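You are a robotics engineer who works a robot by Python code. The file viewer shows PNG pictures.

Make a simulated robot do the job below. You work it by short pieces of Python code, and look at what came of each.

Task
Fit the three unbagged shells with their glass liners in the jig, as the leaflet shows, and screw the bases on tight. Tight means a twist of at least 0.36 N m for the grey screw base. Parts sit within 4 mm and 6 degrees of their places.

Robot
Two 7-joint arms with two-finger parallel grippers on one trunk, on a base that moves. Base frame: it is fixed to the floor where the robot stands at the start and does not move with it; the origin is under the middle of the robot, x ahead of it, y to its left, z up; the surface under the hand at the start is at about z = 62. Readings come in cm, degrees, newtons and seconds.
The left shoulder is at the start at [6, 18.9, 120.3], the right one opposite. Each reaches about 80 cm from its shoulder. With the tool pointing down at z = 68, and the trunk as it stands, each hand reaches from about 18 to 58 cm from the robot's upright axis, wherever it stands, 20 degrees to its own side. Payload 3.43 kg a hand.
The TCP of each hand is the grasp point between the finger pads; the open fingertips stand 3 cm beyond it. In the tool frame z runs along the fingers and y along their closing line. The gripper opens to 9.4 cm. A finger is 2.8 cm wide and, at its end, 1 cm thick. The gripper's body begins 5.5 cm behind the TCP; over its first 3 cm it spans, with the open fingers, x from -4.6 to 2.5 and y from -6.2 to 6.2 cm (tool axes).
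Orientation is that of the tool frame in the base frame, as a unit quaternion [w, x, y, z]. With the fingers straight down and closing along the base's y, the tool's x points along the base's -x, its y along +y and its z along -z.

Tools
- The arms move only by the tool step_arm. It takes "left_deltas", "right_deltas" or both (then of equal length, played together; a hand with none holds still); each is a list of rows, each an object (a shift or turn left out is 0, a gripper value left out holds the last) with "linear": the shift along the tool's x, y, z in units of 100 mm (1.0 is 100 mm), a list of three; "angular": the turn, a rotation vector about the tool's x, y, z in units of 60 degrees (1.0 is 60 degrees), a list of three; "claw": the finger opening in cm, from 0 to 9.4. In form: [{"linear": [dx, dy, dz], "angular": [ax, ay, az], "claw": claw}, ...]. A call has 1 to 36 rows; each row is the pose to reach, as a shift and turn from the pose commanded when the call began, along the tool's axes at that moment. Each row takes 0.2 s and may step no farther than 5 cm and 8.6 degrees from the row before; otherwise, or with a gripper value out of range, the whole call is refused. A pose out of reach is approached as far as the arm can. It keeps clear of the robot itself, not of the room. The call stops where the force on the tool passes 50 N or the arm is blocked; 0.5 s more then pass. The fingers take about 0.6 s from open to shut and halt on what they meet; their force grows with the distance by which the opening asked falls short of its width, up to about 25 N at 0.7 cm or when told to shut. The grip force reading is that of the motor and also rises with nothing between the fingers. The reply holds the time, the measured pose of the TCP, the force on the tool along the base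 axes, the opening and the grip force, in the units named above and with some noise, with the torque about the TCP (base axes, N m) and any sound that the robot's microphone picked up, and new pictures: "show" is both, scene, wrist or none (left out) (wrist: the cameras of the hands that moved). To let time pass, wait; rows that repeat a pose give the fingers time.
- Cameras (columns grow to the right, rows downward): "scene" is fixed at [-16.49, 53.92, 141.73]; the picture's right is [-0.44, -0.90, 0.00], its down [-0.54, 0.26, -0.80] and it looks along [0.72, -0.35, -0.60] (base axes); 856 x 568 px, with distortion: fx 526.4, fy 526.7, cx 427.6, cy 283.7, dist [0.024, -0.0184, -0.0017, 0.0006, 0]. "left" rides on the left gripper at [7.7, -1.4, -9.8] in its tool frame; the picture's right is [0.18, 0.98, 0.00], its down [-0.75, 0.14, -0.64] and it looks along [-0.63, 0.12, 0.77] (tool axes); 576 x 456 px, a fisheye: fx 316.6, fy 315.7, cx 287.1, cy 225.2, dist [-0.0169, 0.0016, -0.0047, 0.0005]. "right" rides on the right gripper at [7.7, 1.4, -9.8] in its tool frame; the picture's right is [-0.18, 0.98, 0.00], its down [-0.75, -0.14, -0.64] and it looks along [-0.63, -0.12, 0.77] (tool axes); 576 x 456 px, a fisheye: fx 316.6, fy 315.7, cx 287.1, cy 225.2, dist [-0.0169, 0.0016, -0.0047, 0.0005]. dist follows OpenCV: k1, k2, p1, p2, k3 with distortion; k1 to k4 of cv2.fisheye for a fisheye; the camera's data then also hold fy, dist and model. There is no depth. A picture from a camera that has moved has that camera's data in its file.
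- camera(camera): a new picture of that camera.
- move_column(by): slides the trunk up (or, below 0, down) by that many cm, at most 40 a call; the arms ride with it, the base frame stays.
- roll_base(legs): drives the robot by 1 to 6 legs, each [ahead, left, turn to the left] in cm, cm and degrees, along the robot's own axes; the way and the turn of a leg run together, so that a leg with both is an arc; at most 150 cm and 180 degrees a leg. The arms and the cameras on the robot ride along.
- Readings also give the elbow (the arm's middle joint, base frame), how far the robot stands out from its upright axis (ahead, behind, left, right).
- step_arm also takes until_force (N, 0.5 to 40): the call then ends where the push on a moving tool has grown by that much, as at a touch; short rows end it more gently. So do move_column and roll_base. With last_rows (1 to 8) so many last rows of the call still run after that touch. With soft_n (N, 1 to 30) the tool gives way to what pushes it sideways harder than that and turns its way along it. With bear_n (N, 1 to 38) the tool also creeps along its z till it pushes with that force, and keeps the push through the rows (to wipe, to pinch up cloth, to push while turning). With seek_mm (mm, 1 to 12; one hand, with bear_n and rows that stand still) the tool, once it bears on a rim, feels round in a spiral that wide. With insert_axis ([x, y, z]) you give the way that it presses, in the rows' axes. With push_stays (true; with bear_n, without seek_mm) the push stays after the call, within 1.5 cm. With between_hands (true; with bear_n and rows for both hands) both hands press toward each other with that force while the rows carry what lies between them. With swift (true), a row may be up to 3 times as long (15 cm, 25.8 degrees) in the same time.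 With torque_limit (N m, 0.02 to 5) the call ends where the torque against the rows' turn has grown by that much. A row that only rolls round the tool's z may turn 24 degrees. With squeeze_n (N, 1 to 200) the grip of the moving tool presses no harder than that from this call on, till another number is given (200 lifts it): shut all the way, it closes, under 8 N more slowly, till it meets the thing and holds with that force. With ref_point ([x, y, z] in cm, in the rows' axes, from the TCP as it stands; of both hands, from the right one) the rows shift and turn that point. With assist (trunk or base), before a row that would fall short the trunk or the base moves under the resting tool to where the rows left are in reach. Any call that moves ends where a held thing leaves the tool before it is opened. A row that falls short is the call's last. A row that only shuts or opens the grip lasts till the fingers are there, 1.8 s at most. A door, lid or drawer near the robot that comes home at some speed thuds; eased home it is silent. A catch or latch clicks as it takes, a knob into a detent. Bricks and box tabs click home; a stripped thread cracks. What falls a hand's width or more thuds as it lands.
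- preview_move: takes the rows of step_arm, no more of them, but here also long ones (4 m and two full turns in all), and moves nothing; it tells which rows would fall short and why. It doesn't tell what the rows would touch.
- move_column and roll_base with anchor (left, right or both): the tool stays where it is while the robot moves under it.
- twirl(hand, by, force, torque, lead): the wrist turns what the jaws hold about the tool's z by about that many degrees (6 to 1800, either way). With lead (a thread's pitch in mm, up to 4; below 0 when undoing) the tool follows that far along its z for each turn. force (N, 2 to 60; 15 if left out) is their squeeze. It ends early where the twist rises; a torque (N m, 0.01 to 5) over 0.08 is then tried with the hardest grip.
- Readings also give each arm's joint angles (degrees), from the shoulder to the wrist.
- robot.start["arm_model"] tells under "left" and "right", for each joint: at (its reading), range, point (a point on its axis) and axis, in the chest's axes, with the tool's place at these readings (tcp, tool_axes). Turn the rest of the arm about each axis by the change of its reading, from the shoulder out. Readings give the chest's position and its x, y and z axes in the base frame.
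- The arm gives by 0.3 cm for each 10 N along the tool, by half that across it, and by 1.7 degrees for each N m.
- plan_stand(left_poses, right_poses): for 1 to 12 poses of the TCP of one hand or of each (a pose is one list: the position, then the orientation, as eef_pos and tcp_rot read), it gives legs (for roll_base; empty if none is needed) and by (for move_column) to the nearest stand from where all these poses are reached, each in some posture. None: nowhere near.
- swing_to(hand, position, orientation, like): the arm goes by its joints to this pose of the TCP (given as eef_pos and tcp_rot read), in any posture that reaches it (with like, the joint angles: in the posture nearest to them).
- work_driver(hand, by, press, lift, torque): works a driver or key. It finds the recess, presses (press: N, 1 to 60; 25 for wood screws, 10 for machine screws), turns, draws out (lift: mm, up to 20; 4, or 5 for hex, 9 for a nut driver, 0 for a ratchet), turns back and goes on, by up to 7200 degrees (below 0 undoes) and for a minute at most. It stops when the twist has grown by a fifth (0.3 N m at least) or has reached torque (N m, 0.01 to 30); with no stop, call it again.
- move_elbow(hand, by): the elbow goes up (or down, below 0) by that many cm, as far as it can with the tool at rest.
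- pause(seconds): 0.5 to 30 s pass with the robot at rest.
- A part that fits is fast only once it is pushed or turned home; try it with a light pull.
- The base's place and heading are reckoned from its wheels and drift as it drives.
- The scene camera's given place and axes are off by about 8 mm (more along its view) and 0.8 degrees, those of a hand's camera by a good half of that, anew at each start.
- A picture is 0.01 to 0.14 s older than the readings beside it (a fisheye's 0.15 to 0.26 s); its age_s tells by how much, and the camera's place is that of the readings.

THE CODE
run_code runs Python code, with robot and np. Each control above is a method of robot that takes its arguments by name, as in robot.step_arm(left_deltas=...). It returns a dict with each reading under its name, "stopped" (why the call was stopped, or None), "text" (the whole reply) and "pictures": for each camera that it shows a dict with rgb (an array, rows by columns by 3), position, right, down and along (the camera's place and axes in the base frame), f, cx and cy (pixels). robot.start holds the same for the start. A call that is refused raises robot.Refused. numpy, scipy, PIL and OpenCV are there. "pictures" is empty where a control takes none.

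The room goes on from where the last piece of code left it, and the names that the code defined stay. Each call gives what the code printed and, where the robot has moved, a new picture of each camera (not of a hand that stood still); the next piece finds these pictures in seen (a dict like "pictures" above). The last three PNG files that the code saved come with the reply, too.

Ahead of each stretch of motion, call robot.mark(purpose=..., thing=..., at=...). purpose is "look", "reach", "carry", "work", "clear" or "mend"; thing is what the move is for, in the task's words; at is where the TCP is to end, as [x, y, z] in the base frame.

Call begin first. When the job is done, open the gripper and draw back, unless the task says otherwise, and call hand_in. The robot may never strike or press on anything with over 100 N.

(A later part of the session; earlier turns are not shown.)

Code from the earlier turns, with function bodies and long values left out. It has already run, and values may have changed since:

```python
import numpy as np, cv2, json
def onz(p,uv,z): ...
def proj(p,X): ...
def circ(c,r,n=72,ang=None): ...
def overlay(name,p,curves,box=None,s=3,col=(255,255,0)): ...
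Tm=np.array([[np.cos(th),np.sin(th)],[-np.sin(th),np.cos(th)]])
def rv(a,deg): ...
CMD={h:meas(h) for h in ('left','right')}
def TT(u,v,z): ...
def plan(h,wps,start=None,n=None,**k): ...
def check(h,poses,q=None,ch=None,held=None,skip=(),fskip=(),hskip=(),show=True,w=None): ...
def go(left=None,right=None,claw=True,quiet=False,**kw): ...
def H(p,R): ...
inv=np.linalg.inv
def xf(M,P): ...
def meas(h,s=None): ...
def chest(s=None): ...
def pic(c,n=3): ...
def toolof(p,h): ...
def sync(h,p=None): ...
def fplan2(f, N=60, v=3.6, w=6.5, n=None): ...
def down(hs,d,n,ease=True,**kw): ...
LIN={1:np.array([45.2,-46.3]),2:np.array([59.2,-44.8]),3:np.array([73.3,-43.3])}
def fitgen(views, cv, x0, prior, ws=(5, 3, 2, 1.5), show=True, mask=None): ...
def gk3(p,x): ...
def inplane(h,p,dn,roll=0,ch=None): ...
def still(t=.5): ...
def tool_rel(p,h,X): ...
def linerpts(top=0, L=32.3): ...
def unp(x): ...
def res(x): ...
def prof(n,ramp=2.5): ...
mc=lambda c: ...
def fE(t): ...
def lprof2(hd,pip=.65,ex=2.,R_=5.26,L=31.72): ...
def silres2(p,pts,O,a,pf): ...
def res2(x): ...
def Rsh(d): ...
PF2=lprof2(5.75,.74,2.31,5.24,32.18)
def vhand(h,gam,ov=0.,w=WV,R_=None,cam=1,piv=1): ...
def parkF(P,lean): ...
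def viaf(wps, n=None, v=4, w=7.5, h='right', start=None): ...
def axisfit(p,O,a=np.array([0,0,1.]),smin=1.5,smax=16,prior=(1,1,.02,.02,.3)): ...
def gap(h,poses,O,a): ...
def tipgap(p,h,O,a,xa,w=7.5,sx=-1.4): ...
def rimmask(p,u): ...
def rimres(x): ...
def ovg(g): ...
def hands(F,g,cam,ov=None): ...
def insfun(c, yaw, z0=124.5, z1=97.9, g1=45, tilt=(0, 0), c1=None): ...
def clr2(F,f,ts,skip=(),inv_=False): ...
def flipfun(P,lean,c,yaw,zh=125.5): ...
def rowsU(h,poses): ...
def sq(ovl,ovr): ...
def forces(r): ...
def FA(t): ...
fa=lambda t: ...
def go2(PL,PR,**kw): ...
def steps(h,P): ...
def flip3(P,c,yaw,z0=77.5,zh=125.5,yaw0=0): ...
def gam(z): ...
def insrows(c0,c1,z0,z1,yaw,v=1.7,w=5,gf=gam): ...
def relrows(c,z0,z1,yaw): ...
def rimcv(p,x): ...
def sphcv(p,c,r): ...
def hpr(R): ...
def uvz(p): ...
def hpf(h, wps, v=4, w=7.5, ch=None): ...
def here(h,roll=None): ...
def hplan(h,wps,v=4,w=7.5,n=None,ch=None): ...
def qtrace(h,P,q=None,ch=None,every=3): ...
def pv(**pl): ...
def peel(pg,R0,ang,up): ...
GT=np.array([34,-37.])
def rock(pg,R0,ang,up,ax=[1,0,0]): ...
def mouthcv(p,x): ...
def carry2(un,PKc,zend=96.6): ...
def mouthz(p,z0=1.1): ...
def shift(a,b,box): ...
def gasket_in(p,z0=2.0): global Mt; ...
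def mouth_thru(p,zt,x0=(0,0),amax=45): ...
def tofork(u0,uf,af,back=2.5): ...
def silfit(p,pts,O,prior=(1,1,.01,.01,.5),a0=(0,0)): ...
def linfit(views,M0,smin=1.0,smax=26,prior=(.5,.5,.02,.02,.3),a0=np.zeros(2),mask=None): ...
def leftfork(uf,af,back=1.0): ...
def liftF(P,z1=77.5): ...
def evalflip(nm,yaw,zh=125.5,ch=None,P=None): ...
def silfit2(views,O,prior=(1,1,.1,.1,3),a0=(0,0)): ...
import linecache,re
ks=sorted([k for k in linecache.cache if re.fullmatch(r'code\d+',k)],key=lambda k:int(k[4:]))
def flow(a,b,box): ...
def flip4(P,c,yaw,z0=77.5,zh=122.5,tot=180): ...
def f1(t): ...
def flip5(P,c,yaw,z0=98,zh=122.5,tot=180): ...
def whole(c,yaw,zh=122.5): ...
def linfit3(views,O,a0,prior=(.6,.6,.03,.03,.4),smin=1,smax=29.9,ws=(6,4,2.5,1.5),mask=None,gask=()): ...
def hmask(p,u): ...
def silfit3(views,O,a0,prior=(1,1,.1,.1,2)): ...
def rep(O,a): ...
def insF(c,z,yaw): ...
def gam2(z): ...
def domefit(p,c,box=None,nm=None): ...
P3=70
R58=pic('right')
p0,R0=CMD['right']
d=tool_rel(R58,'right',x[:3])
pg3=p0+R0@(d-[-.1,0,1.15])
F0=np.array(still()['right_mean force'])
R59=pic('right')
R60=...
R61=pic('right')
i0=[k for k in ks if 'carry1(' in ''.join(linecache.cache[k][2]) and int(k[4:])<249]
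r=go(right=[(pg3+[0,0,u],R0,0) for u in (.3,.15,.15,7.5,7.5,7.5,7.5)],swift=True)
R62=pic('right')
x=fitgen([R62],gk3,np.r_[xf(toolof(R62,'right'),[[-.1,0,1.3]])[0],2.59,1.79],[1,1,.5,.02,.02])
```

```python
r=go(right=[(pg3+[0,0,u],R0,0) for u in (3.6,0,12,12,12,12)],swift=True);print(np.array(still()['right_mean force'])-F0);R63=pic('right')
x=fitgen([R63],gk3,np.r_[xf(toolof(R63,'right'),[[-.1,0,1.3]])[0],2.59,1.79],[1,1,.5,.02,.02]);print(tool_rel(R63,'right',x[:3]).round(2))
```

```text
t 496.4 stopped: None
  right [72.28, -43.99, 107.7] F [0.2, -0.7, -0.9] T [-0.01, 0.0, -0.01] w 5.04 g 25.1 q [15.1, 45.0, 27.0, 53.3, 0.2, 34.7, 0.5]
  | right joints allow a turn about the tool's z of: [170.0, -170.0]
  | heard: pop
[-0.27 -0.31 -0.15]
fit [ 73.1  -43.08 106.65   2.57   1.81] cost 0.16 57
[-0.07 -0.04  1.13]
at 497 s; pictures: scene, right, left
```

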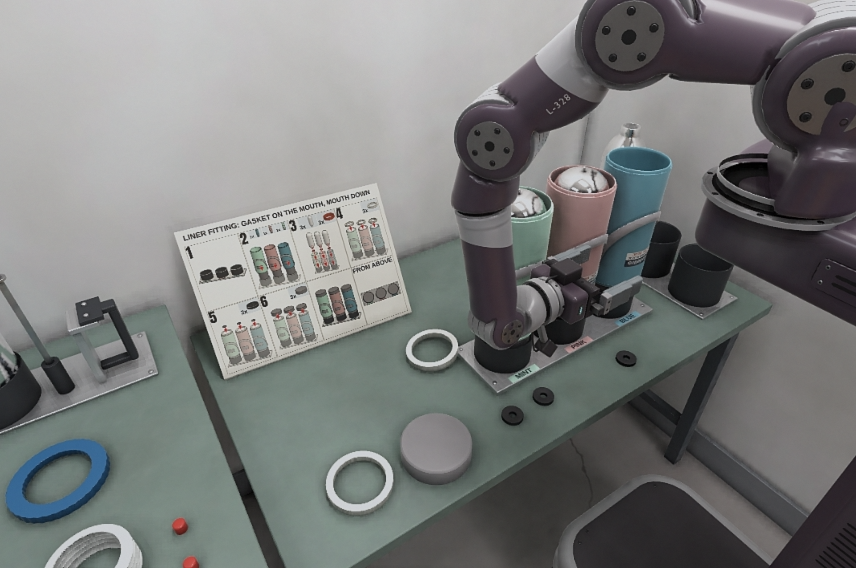

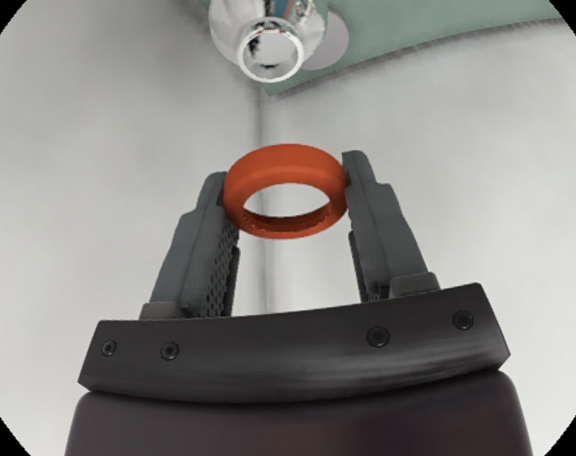

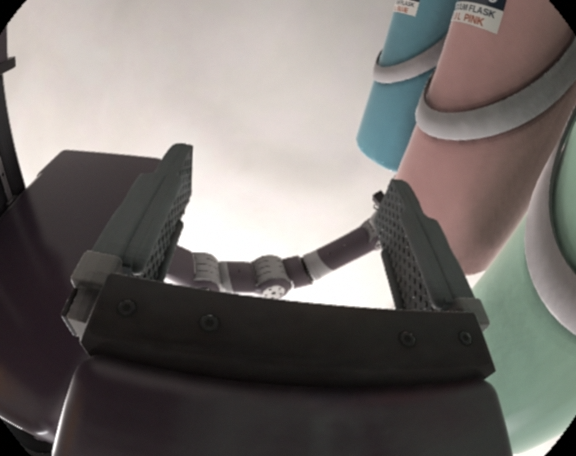

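```python
u0=uvz(CMD['right'][0]);UN3=uvz(pg3);G3=GT+[-.4,0]
f=hpf('right',[(u0,1,0,P3,0,0),((52,-48,104),1,0,P3,0,0),((39,-43,88),1,0,P3,0,0),((*G3,70),1,0,P3,0,0),((*G3,65.55),1,0,P3,0,0)])
PR=fplan2(lambda t:[f(t)],v=4.2)[0];check('right',PR,w=5);qtrace('right',PR);print(steps('right',PR));pv(right=PR)
```

```text
right n 17 ikerr 0.01 qend [  3.  88.  65.  42.  -0. -36.  -0.] qmin [  3.  14.  30.  42.  -0. -40.  -0.] qmax [17. 88. 77. 94.  0. 32.  0.] 
    [(('fing', 'table'), (-0.3, 16)), (('body', 'blueJ'), (3.4, 8)), (('fing', 'blueJ'), (4.5, 9)), (('body', 'rack1'), (4.8, 16)), (('fing', 'rack1'), (5.4, 13))]
    0 [ 66. -51. 108.] [16. 41. 30. 58.  0. 32. -0.] 0.0
    3 [ 55. -49. 105.] [17. 20. 46. 81.  0. 13. -0.] 0.0
    6 [ 45. -46.  98.] [17. 14. 60. 94. -0. -8.  0.] 0.0
    9 [ 39. -43.  88.] [ 15.  28.  72.  88.  -0. -28.   0.] 0.0
    12 [ 35. -39.  78.] [  7.  53.  77.  69.  -0. -39.   0.] 0.0
    15 [ 34. -37.  67.] [  3.  84.  68.  45.  -0. -37.  -0.] 0.0
    16 [ 34. -37.  66.] [  3.  88.  65.  42.  -0. -36.  -0.] 0.0
(np.float64(3.0), np.float64(4.1))
right hand would fall short: row 8, 9, 10, 11, 12, 13, 14, 15, 16, 17 (row 8: joint 3 at its end (1 is at the shoulder); short by 0.9 cm and 0.0 degrees; another posture of the arm reaches the last pose; with assist the robot looks for a place from which the rows are in reach)
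at 497 s; pictures: scene
```

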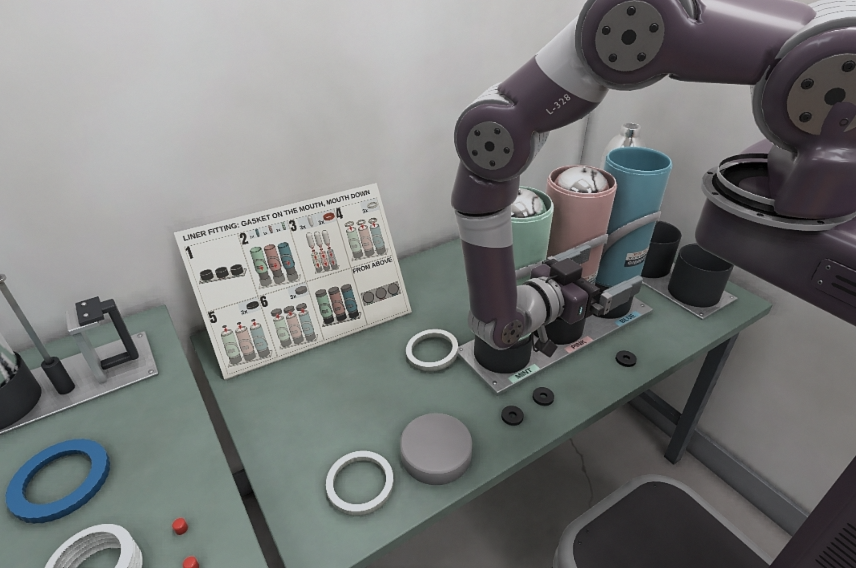

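```python
def tryp(W,**k):
    f=hpf('right',W);P=fplan2(lambda t:[f(t)],**k)[0];t=robot.preview_move(right_deltas=rowsU('right',P[:36]))['text'];print(len(P),t[:200]);return P
for pm_,pe_ in ((80,70),(88,70),(88,78),(60,70),(50,70)):
    print(pm_,pe_,end=' ');tryp([(u0,1,0,P3,0,0),((52,-48,104),1,0,(P3+pm_)/2,0,0),((39,-43,88),1,0,pm_,0,0),((*G3,71),1,0,(pm_+pe_)/2,0,0),((*G3,65.55),1,0,pe_,0,0)],v=4.2)
print('carry tests')
for W in ([((52,-49,106.5)),((39.5,-47,106.5)),((34.6,-38,105)),((33.6,-26,101)),((33.6,-16,96.5))],):
    for pp in (70,75,80): tryp([(u0,1,0,P3,0,0)]+[(w,1,0,pp,0,0) for w in W],v=3,w=5)
```

```text
80 70 17 right hand would fall short: row 11, 12, 13, 14, 15, 16, 17 (row 11: joint 3 at its end (1 is at the shoulder); short by 4.1 cm and 2.0 degrees; another posture of the arm reaches the last pose; with 
88 70 17 every row is in reach
88 78 17 every row is in reach
60 70 17 every row is in reach
50 70 17 every row is in reach
carry tests
25 right hand would fall short: row 11, 14, 15, 16, 17, 18, 19, 20, 21, 22, 23, 24, 25 (row 11: joint 2 at its end (1 is at the shoulder); short by 0.4 cm and 0.0 degrees; another posture of the arm reac
25 right hand would fall short: row 14 (row 14: joint 2 at its end (1 is at the shoulder); short by 2.0 cm and 4.0 degrees; another posture of the arm reaches the last pose; with assist the robot looks f
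25 every row is in reach
at 497 s; pictures: scene
```

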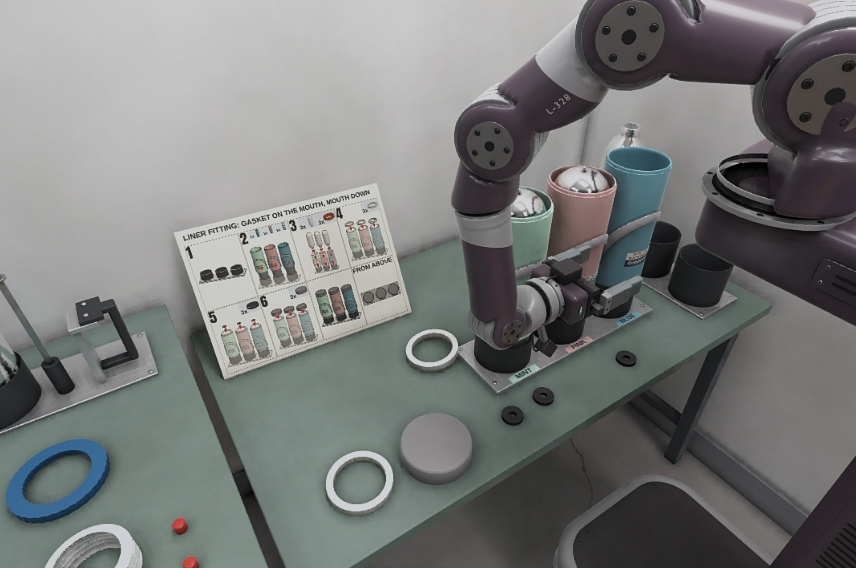

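```python
PR=tryp([(u0,1,0,P3,0,0),((52,-48,104),1,0,79,0,0),((39,-43,88),1,0,88,0,0),((*G3,71),1,0,79,0,0),((*G3,65.6),1,0,72,0,0)],v=4.2);check('right',PR,w=5)
robot.mark(purpose='carry',thing='orange gasket of glass liner 3',at=[float(a) for a in PR[-1][0]]);pe,Re,_=PR[-1]
r=go(right=PR+[(pe,Re,0)]);print(chest()[0],uvz(meas('right')[0]),hpr(meas('right')[1]).round(1))
```

```text
17 right hand would fall short: row 13, 14, 15, 16, 17 (row 13: joint 3 at its end (1 is at the shoulder); short by 4.0 cm and 4.0 degrees; another posture of the arm reaches the last pose; with assist t
right n 17 ikerr 0.01 qend [  3.  88.  63.  45.  -0. -34.   0.] qmin [  3.  20.  29.  45.  -0. -34.  -0.] qmax [17. 88. 68. 88.  0. 33.  0.] 
    [(('fing', 'table'), (-0.3, 16)), (('body', 'blueJ'), (2.9, 8)), (('fing', 'blueJ'), (4.5, 9)), (('body', 'rack1'), (4.6, 16)), (('arm', 'blueJ'), (5.7, 10))]
t 502.3 stopped: None
  right [37.58, -33.43, 65.64] F [0.5, 0.5, -0.5] T [-0.03, 0.02, 0.0] w 5.04 g 25.0 q [2.9, 77.9, 80.5, 31.9, 1.1, -28.4, -0.4]
  | right joints allow a turn about the tool's z of: [170.0, -170.0]
[  6.77668043 -16.02982534 125.14      ] [ 33.78 -37.02  65.64] [ 1.3 72.1 -1.8]
at 502 s; pictures: scene, right, left
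```

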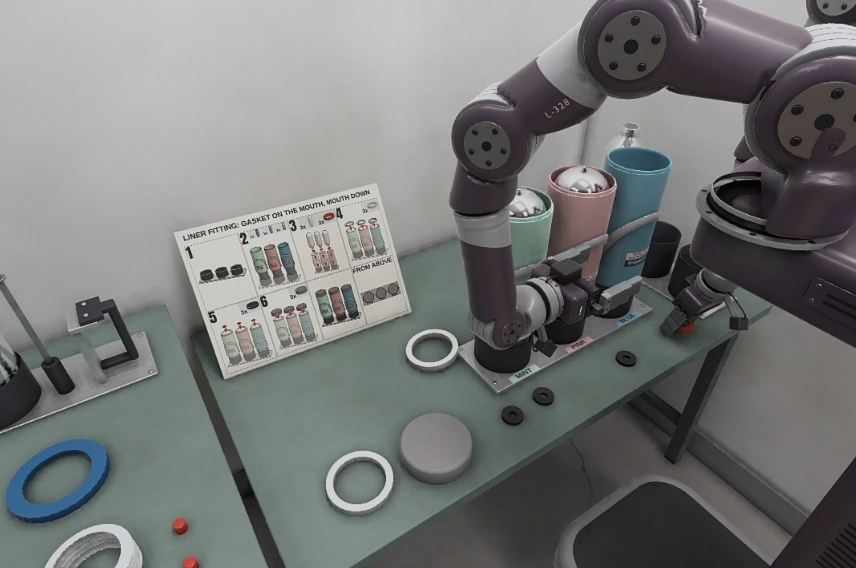

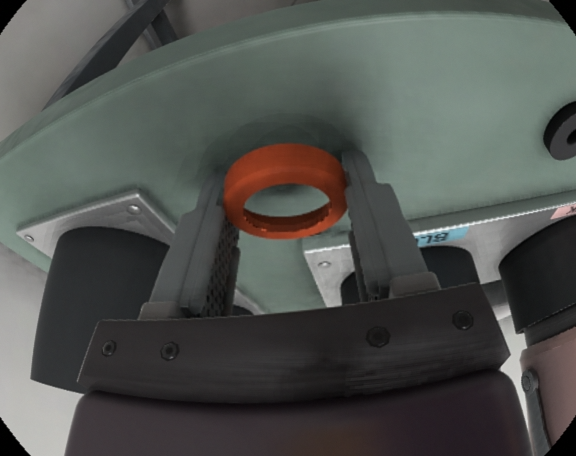

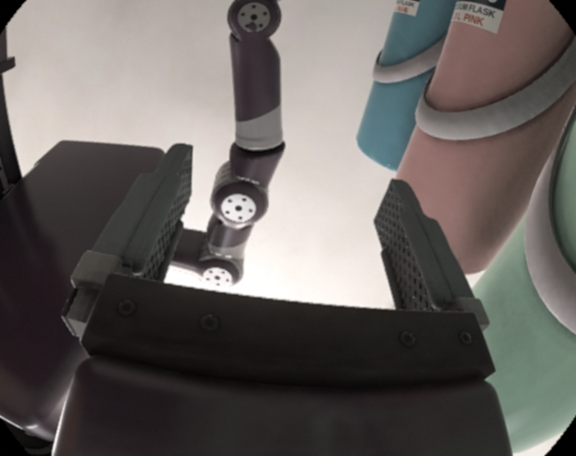

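```python
robot.mark(purpose='clear',thing='orange gasket of glass liner 3',at=[float(a) for a in pe+[0,0,4]])
r=go(right=[(pe-[0,0,.2],Re,0),(pe-[0,0,.2],Re,5.7),(pe-[0,0,.2],Re,5.7)]);R64=pic('right')
x=fitgen([R64],gk3,np.r_[xf(toolof(R64,'right'),[[0.3,0,2.3]])[0],2.59,1.79],[1,1,.5,.02,.02],ws=(12,8,5,3,2));print(uvz(x[:3]),tool_rel(R64,'right',x[:3]).round(2));GP=x[:3].copy()
overlay('a.png',R64,[gk3(R64,x)[0]],(180,60,400,260),4)
xm=fitgen([R63],mouthcv,np.r_[LIN[3],94.3],[1,1,.05]);print(uvz(xm));M3=TT(67.45,-51.2,94.3)
def neckpose(M,pitch,xo=0.,clr=.12):
    R=inplane('right',M,pitch);pts=np.array([[xx,2.2,3] for xx in np.arange(-1.4,1.41,.1)]+[[1.4,2.2,zz] for zz in np.arange(0,3,.1)])
    for dz in np.arange(-3,0,.02):
        p=M+[0,0,dz]-R@[xo,0,3];X=xf(H(p,R),pts)-M;s=X[:,2]+32.18;rr=np.hypot(X[:,0],X[:,1]);m=s<29.94
        if not m.any() or (rr[m]-np.interp(s[m],PF2[:,0],PF2[:,1])).min()>0: return p+[0,0,clr],R,dz
for pp in (74,78,82):
    pn,Rn,dz=neckpose(M3,pp,.2);un=uvz(pn);print(pp,un,round(dz,2))
    back=[((*G3,65.4),1,0,72,0,5.7),((*G3,69),1,0,76,0,6.4),((38,-43,86),1,0,88,0,6.5),((52,-48.5,101),1,0,84,0,6.5),((un[0]-1,un[1],100),1,0,pp,0,6.5),(un,1,0,pp,0,6.5)]
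    car=[(w,1,0,pp,0,0) for w in (un,un+[0,0,9.8],un+[-4,.3,11.3],(50,-49,106.5),(39,-46.5,106),(34.3,-38,104),(33.2,-26,100),(33.3,-16.3,96.2))]
    A=hplan('right',back,v=6,w=9);B=hplan('right',car,v=4,w=6);print(len(A),len(B),robot.preview_move(right_deltas=rowsU('right',(A+B)[-36:]))['text'][:260])
```

```text
t 503.0 stopped: None
  right [37.61, -33.45, 65.36] F [-0.6, -0.6, 0.8] T [-0.01, 0.0, 0.02] w 5.78 g 0.0 q [3.1, 78.8, 79.9, 31.5, 1.0, -28.2, -0.6]
  | right joints allow a turn about the tool's z of: [170.0, -170.0]
fit [ 38.08 -33.04  63.15   2.59   1.79] cost 0.16 58
[ 34.09 -37.14  63.15] [ 0.4  -0.03  2.13]
fit [ 72.6  -43.29  94.32] cost 0.17 31
[ 67.23 -51.23  94.32]
74 [ 66.84 -51.03  95.22] -2.14
13 23 right hand would fall short: row 26, 29, 30, 31, 32, 33, 34, 35, 36 (row 26: joint 2 at its end (1 is at the shoulder); short by 0.6 cm and 1.0 degrees; another posture of the arm reaches the last pose; with assist the robot looks for a place from which the ro
78 [ 67.04 -51.09  95.22] -2.18
13 23 every row is in reach
82 [ 67.24 -51.14  95.22] -2.2
13 23 every row is in reach
at 503 s; pictures: scene, right, left, a.png
```

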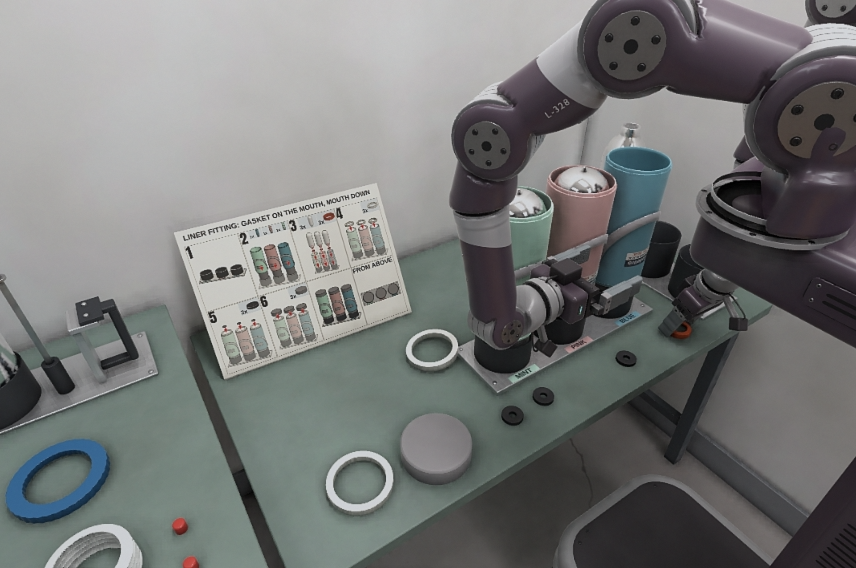

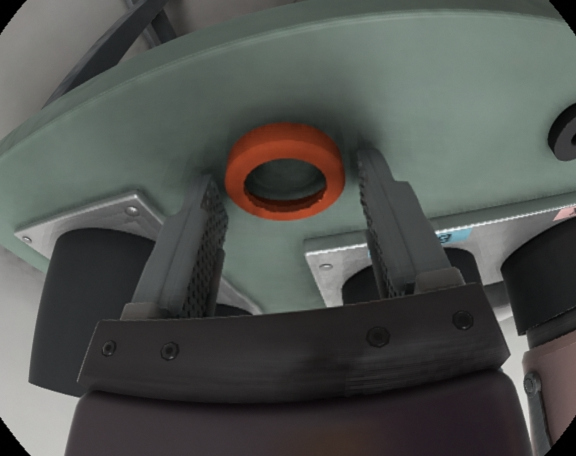

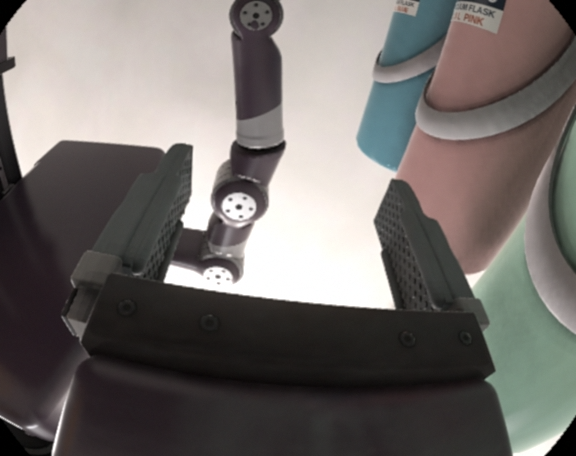

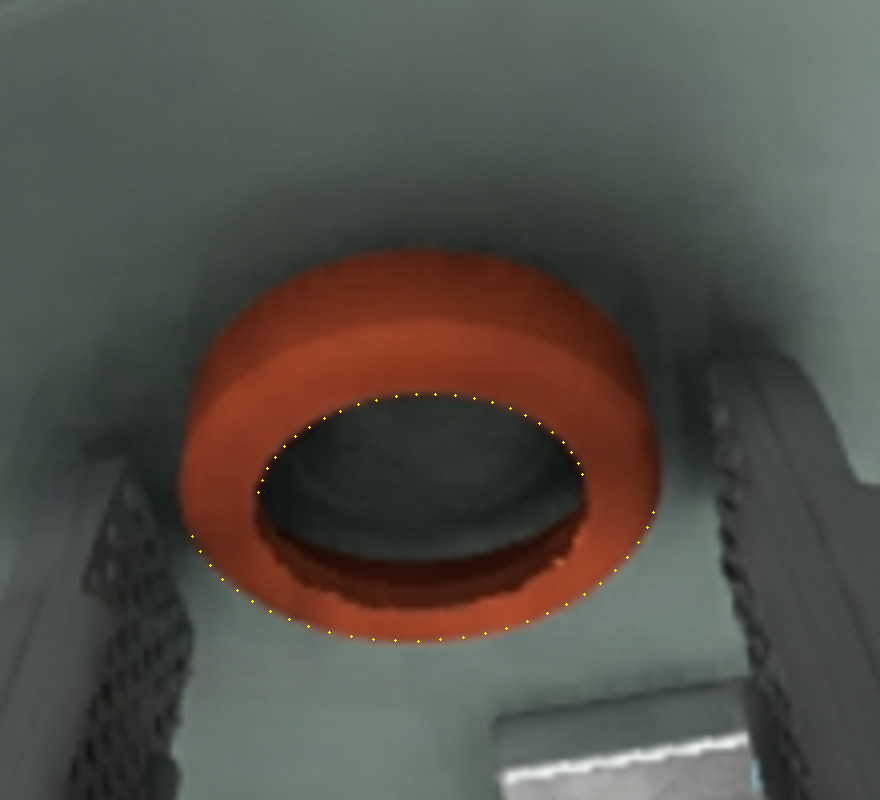

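```python
pp=81;M3=TT(67.35,-51.2,94.3);pn,Rn,dz=neckpose(M3,pp,.2,.35);un=uvz(pn)
A=hplan('right',[((*G3,65.4),1,0,72,0,5.7),((*G3,69),1,0,76,0,6.4),((38,-43,86),1,0,88,0,6.5),((52,-48.5,100.5),1,0,85,0,6.5),((un[0]-.7,un[1],99.8),1,0,pp,0,6.5)],v=4.3);check('right',A)
t=robot.preview_move(right_deltas=rowsU('right',A))['text'];print(t[:200])
if t.startswith('every'):
    robot.mark(purpose='reach',thing='glass liner 3',at=[float(a) for a in pn])
    r=go(right=A);still();R65=pic('right');print(chest()[0])
    xm=fitgen([R65],mouthcv,M3,[1,1,.05]);print(uvz(xm),tool_rel(R65,'right',xm).round(2));overlay('a.png',R65,[circ(xm,2.2,36)],(200,70,380,230),6)
```

```text
right n 16 ikerr 0.01 qend [16. 57. 34. 28.  0. 52. -0.] qmin [  3.  11.  34.  28.  -1. -27.  -0.] qmax [18. 74. 89. 71.  0. 52.  1.] 
    [(('fing', 'table'), (0.9, 0)), (('fing', 'lin3'), (2.1, 15)), (('body', 'blueJ'), (3.4, 4)), (('fing', 'blueJ'), (4.3, 6)), (('fing', 'rack1'), (4.7, 2))]
every row is in reach
t 508.5 stopped: None
  right [71.48, -44.29, 100.06] F [0.5, 0.1, -0.1] T [0.03, 0.02, 0.0] w 6.46 g 0.1 q [15.3, 76.9, -18.9, 69.0, -0.8, 44.0, 0.9]
  | right joints allow a turn about the tool's z of: [170.0, -170.0]
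[  6.83766305 -16.08882635 124.94      ]
fit [ 72.53 -43.25  94.29] cost 0.55 25
[ 67.17 -51.18  94.29] [0.31 0.08 5.88]
at 509 s; pictures: scene, right, left, a.png
```

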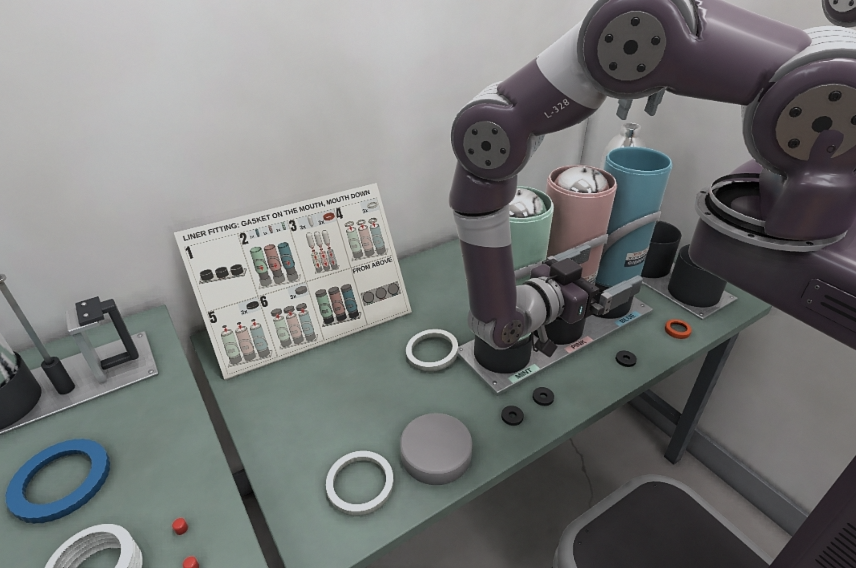

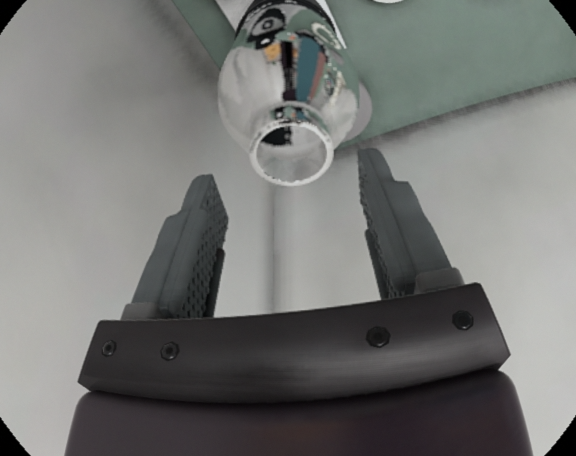

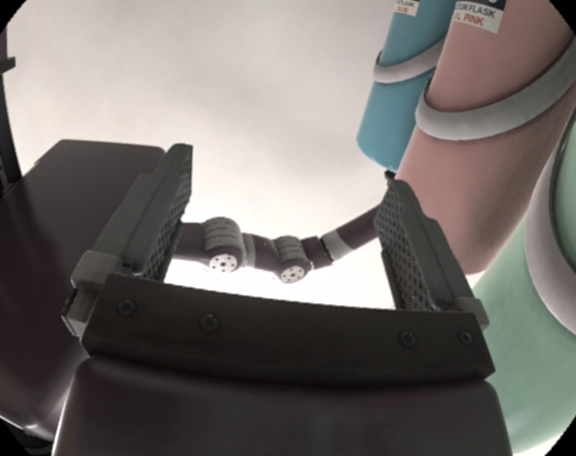

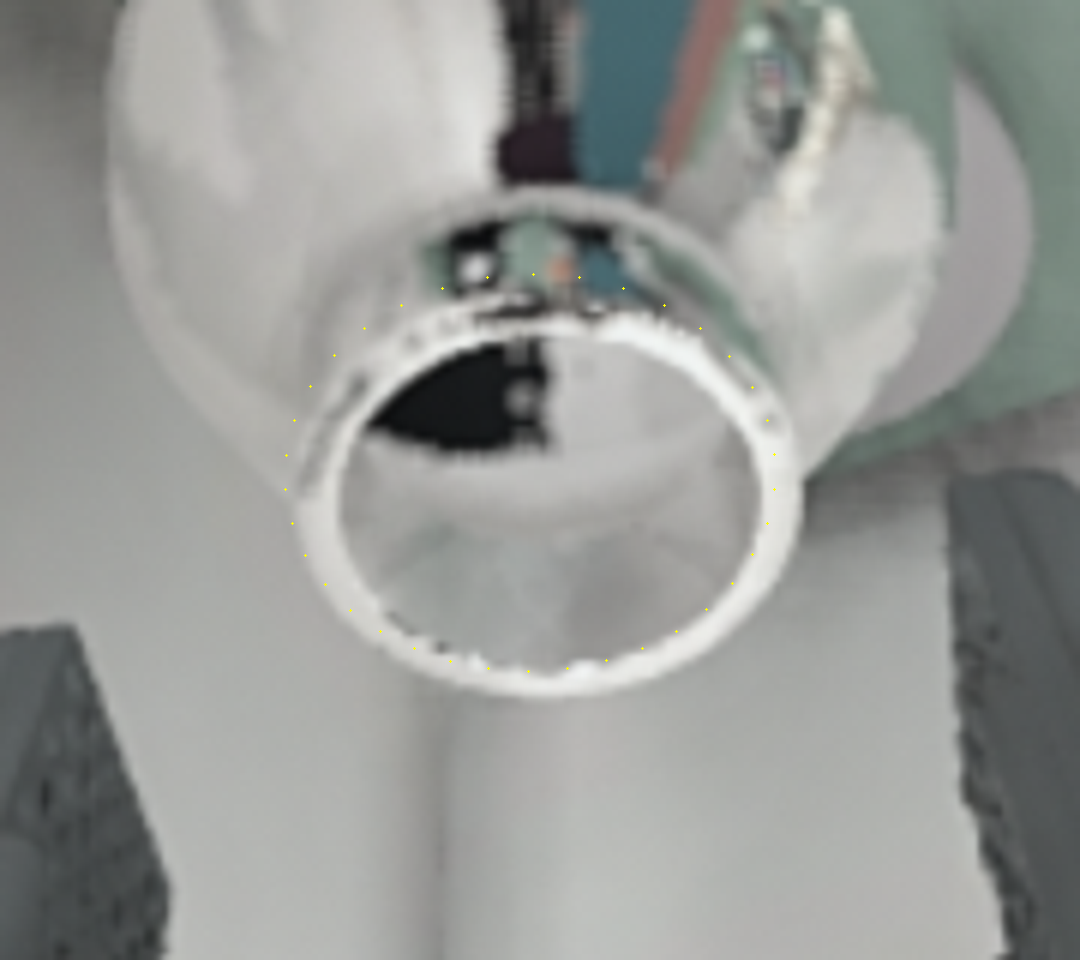

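```python
g0=onz(R65,proj(R65,xm)+[3.2,4.2],94.3);xm=fitgen([R65],mouthcv,g0,[1,1,.05],ws=(1.5,1.2));print(uvz(xm),tool_rel(R65,'right',xm).round(2))
sync('right');M3=xf(H(*CMD['right']),[tool_rel(R65,'right',xm)])[0];print(uvz(M3));pn,Rn,dz=neckpose(M3,pp,.2,.35);un=uvz(pn);print(un)
PKc=np.array([33.2,-16.3])
car=[(w,1,0,pp,0,0) for w in (un+[0,0,1],un+[0,0,9.8],un+[-4,.3,11.3],(50,-49,106.5),(39,-46.5,106),(34.3,-38,104),(33.1,-26,100),(*PKc,96.0))]
PC=hplan('right',car,v=2.7,w=4.5);D=plan('right',[(pn,Rn,5.6)],v=2);print(len(PC),robot.preview_move(right_deltas=rowsU('right',(D[-1:]+PC)[:36]))['text'][:300])
HL=xf(inv(H(pn,Rn)),linerpts(0,32.2)*[1,1,-1]+M3);check('right',PC[5:],w=4.4,held=HL,skip=('lin3',))
```

```text
fit [ 72.88 -43.22  94.32] cost 0.25 29
[ 67.51 -51.19  94.32] [-0.03  0.17  5.89]
[ 67.44 -51.26  94.19]
[ 67.17 -51.19  95.34]
31 every row is in reach
right n 26 ikerr 0.01 qend [-41.  39.  17. 129.   0. -13.  -0.] qmin [-41.  19. -20.  84.  -0. -17.  -1.] qmax [ 21.  64.  18. 147.   1.  43.   0.] 
    [(('held', 'table'), (0.1, 25)), (('held', 'rack1'), (1.7, 9)), (('held', 'rack2'), (2.2, 5)), (('held', 'rack3'), (2.3, 0)), (('held', 'blueJ'), (2.9, 16))]
at 509 s; pictures: scene
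```

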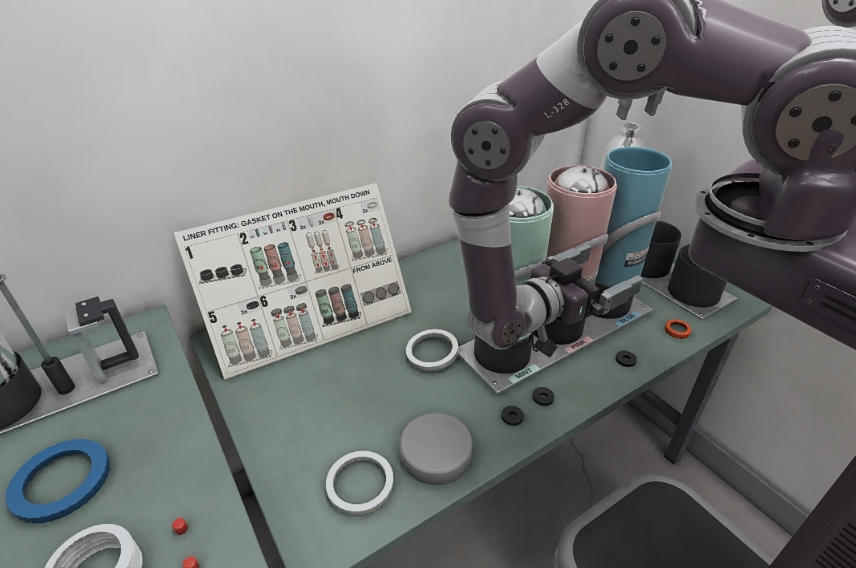

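```python
r=go(right=D+[(pn,Rn,0)]);print(still()['right_mean force'])
robot.mark(purpose='carry',thing='glass liner 3',at=[float(a) for a in PC[-1][0]])
r=go(right=[(pn+[0,0,.5],Rn,0)]+[(pn+[0,0,1],Rn,0)]*3);print(r['right_mean force']);R66=pic('right')
xm=fitgen([R66],mouthcv,xf(toolof(R66,'right'),[[-.1,0,1.1]])[0],[.15,.1,1]);print(tool_rel(R66,'right',xm).round(2));overlay('a.png',R66,[circ(xm,2.2,36)],(200,110,380,270),5)
print(robot.preview_move(right_deltas=rowsU('right',PC))['text'][:300])
```

```text
t 511.3 stopped: None
  right [72.32, -44.23, 95.52] F [-0.6, -0.1, 9.4] T [-0.07, -0.06, -0.05] w 4.44 g 25.0 q [15.3, 84.3, -17.5, 60.6, -0.1, 43.0, 0.4]
  | right joints allow a turn about the tool's z of: [170.0, -170.0]
[0.01, -0.07, 9.37]
t 513.0 stopped: None
  right [72.48, -44.24, 96.09] F [0.4, -0.1, -4.0] T [-0.01, -0.02, 0.02] w 4.44 g 25.2 q [15.4, 83.5, -17.4, 61.1, 0.1, 43.8, 0.2]
  | right joints allow a turn about the tool's z of: [170.0, -170.0]
[-0.14, 0.18, -4.39]
fit [ 73.25 -43.16  94.69] cost 0.46 21
[-0.12  0.14  1.4 ]
every row is in reach
at 513 s; pictures: scene, right, left, a.png
```

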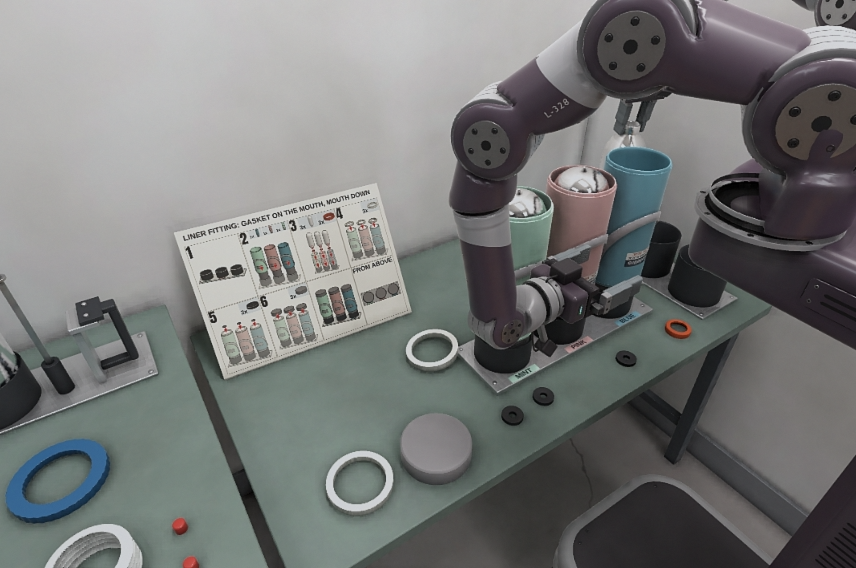

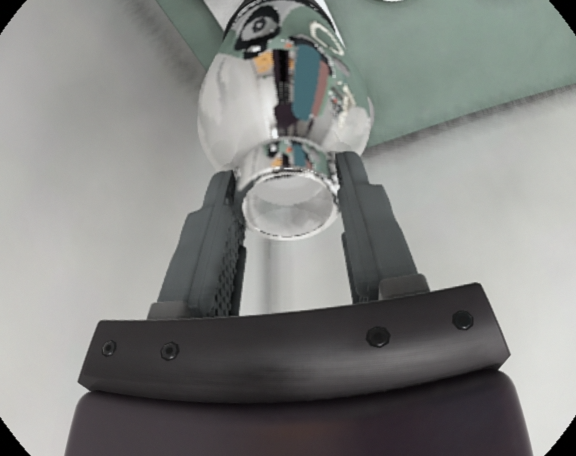

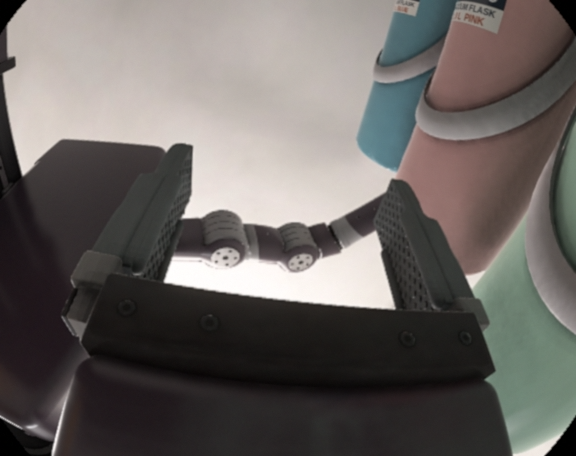

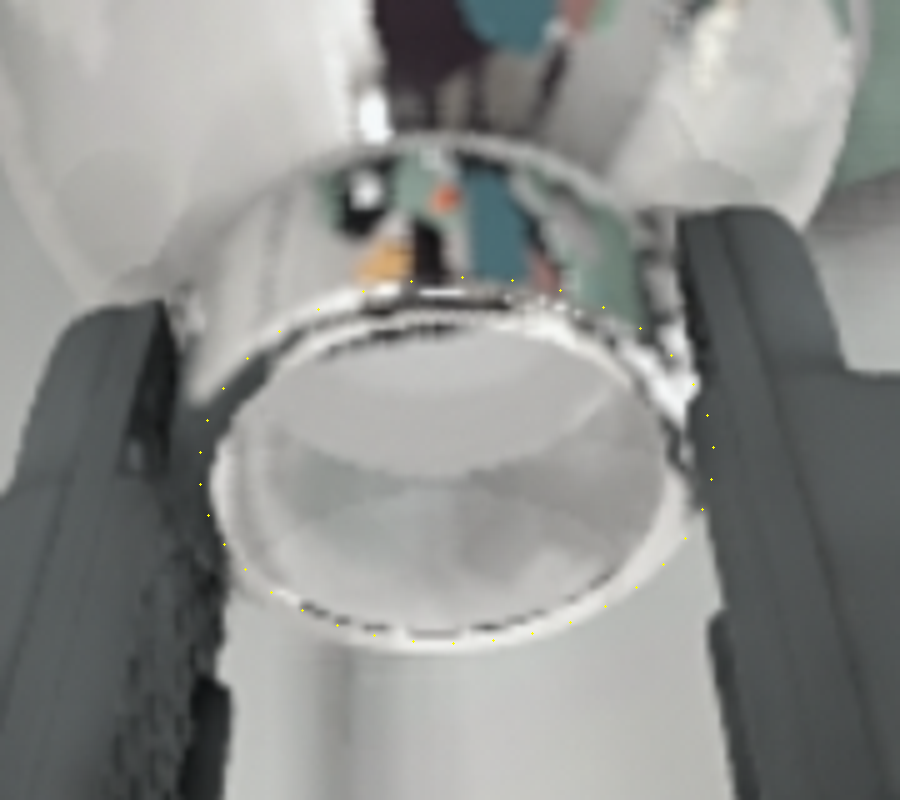

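```python
r=go(right=PC);r=still();print(r['right_mean force'],chest()[0],uvz(meas('right')[0]),hpr(meas('right')[1]).round(1));R67=pic('right');L29_=pic('left');S29=pic('scene')
xm=fitgen([R67],mouthcv,xf(toolof(R67,'right'),[[-.1,0,1.15]])[0],[.15,.1,1],ws=(2,1.5));print(tool_rel(R67,'right',xm).round(2),uvz(xm))
Ml,al,cvl=linfit([L29_],xm,smax=30);print(uvz(Ml),np.degrees(Tm@al[:2]).round(1),tool_rel(L29_,'left',Ml).round(2));overlay('a.png',L29_,[cvl(L29_)],(180,0,440,220),4)
Ms,as_,cvs=linfit([S29],xm,smax=29);print(uvz(Ms),np.degrees(Tm@as_[:2]).round(1));overlay('b.png',S29,[cvs(S29)],(560,200,720,390),4)
```

```text
t 520.4 stopped: None
  right [35.18, -12.69, 95.92] F [0.4, 0.6, -4.3] T [0.04, -0.01, -0.01] w 4.44 g 25.0 q [-40.9, 11.8, 51.1, 108.4, 14.4, -0.6, -14.0]
  | right joints allow a turn about the tool's z of: [330.0, -330.0]
[0.0, -0.02, -4.39] [  6.77635016 -16.00982807 122.79      ] [ 33.41 -16.2   95.94] [46.  80.8 -0.9]
fit [ 35.26 -12.27  95.02] cost 0.27 13
[-0.04 -0.04  1.15] [ 33.64 -16.18  95.02]
fit [ 0.04 -0.44  0.    0.01 -0.02] cost 0.28 19
[ 33.63 -16.62  95.  ] [0.2 0.5] [-3.74  0.75 12.31]
fit [ 0.22 -0.38  0.03  0.03  0.14] cost 0.35 99
[ 33.82 -16.58  95.17] [1.9 1.3]
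at 521 s; pictures: scene, right, left, a.png, b.png
```

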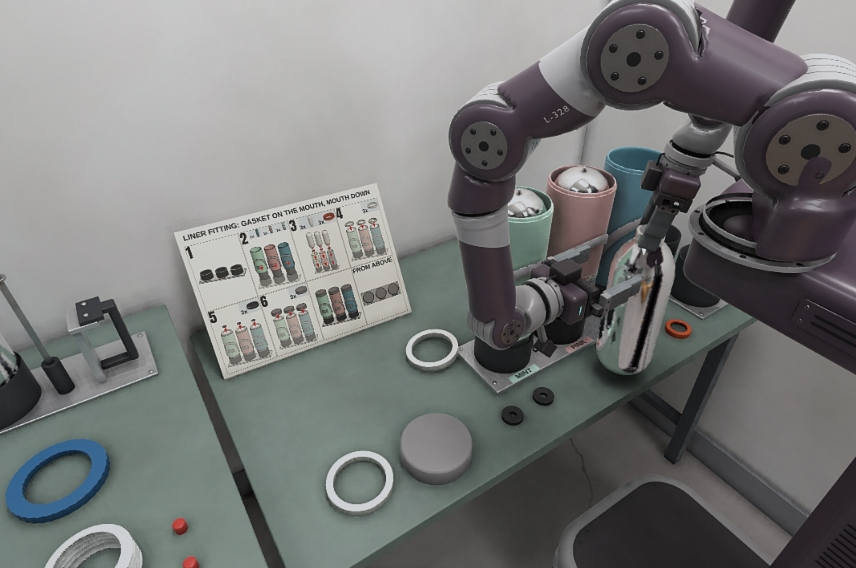

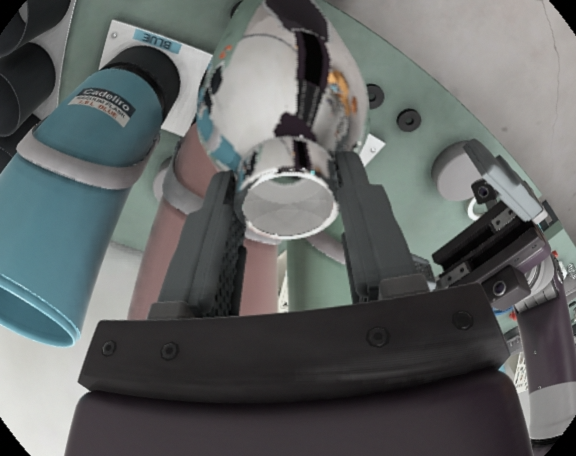

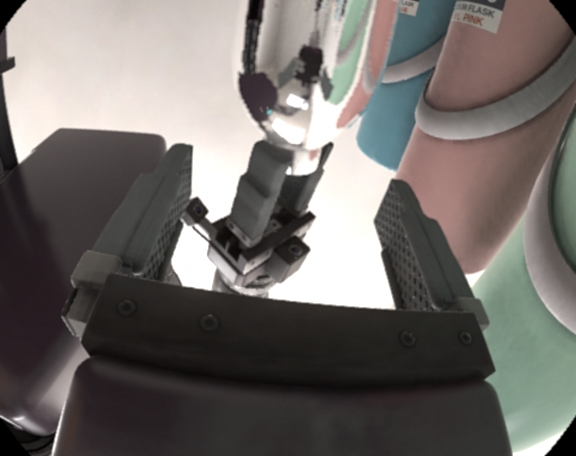

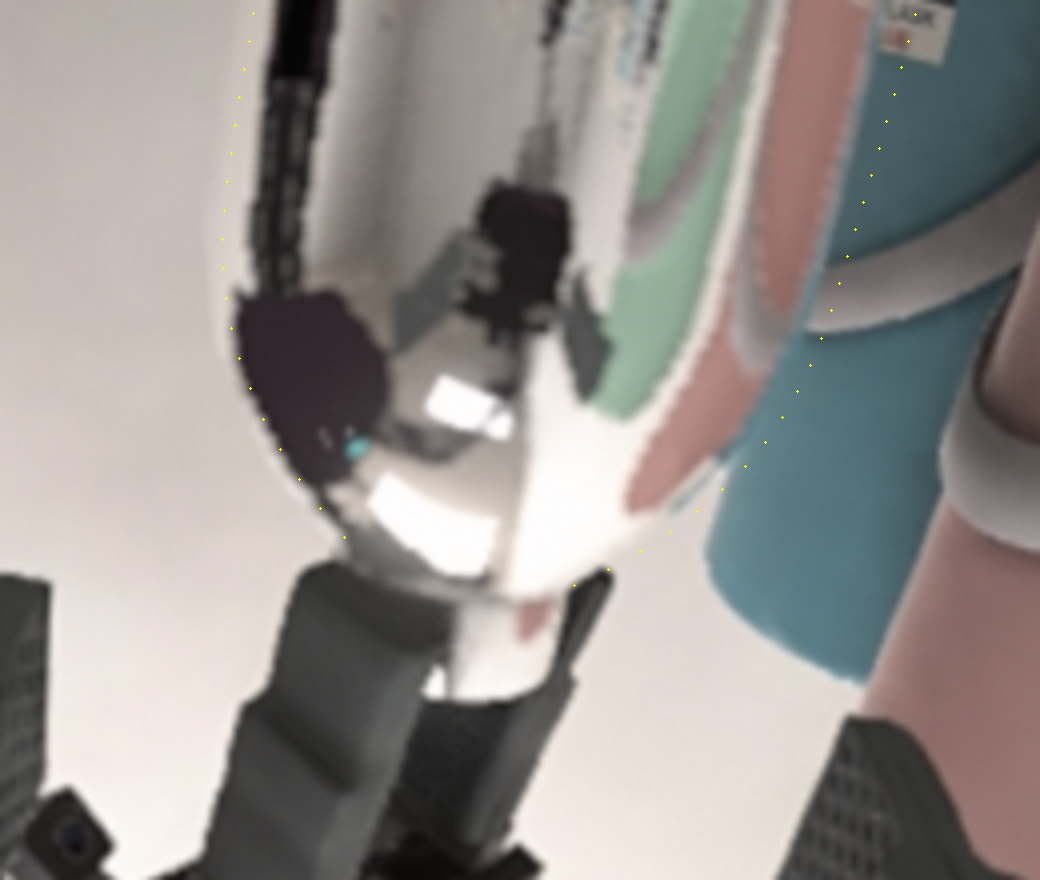

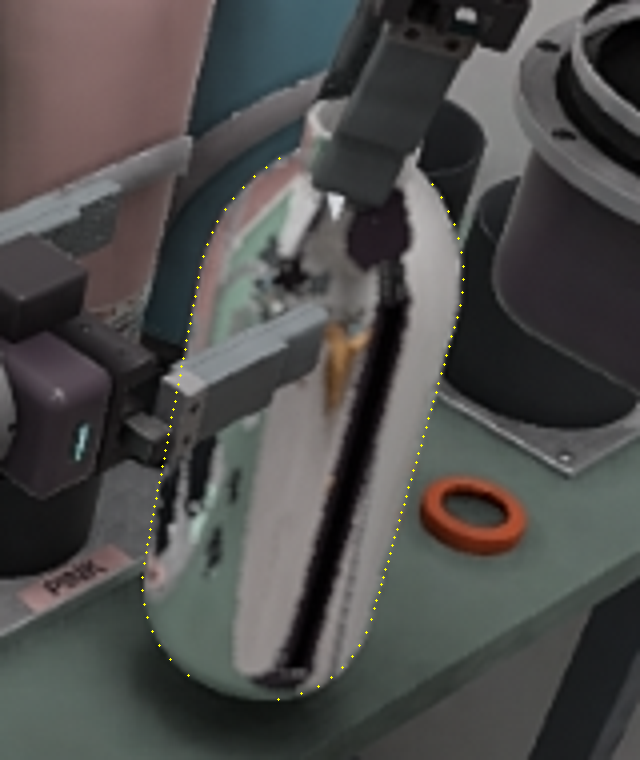

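```python
pr,Rr=CMD['right'];R2=Rr@rv([0,1,0],-1.5);print(hpr(Rr).round(1),hpr(R2).round(1))
if hpr(R2)[1]>hpr(Rr)[1]: R2=Rr@rv([0,1,0],1.5)
r=go(right=[(pr-[0,0,.3],R2,0),(pr-[0,0,.55],R2,0)],claw=False,quiet=True)
r=down(['right'],1.0,6,ease=False,until_force=2.0,claw=False);r=still();print(r['right_mean force'],uvz(meas('right')[0]))
R68=pic('right');L30_=pic('left');S30=pic('scene')
xm=fitgen([R68],mouthcv,xf(toolof(R68,'right'),[[-.04,0,1.15]])[0],[.15,.1,1],ws=(2,1.5));print(tool_rel(R68,'right',xm).round(2),uvz(xm))
Ml,al,cvl=linfit([L30_],xm+TT(-.1,-.4,.2),smax=30,a0=TT(.015,.01,0)[:2]);print(uvz(Ml),np.degrees(Tm@al[:2]).round(1),tool_rel(L30_,'left',Ml).round(2));overlay('a.png',L30_,[cvl(L30_)],(180,0,440,220),4)
Ms,as_,cvs=linfit([S30],xm,smax=29);print(uvz(Ms),np.degrees(Tm@as_[:2]).round(1))
```

```text
[47.3 81.  -0. ] [47.3 79.5  0. ]
t 523.2 stopped: stopped in row 5 (right hand): the force on the tool changed by as much as was asked; the commanded pose now lies on the row's line, as far along as the tool got
  right [35.31, -12.58, 95.0] F [0.0, -0.7, -3.4] T [0.05, -0.06, 0.01] w 4.44 g 24.7 q [-40.8, 6.3, 62.1, 101.5, 12.8, -0.8, -12.5]
  | right joints allow a turn about the tool's z of: [330.0, -330.0]
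  | stopped in row 5 (right hand): the force on the tool changed by as much as was asked; the commanded pose now lies on the row's line, as far along as the tool got
[-0.21, -0.21, -4.04] [ 33.5  -16.08  95.  ]
fit [ 35.21 -12.2   93.95] cost 0.20 27
[-0.02  0.03  1.17] [ 33.6  -16.1   93.95]
fit [ 0.28 -0.09  0.01  0.01 -0.33] cost 0.37 29
[ 33.77 -16.62  93.82] [1.3 0.8] [-2.56  0.88 12.32]
fit [ 0.38 -0.51  0.01  0.01  0.14] cost 0.51 102
[ 33.92 -16.65  94.09] [0.7 0.4]
at 524 s; pictures: scene, right, a.png
```

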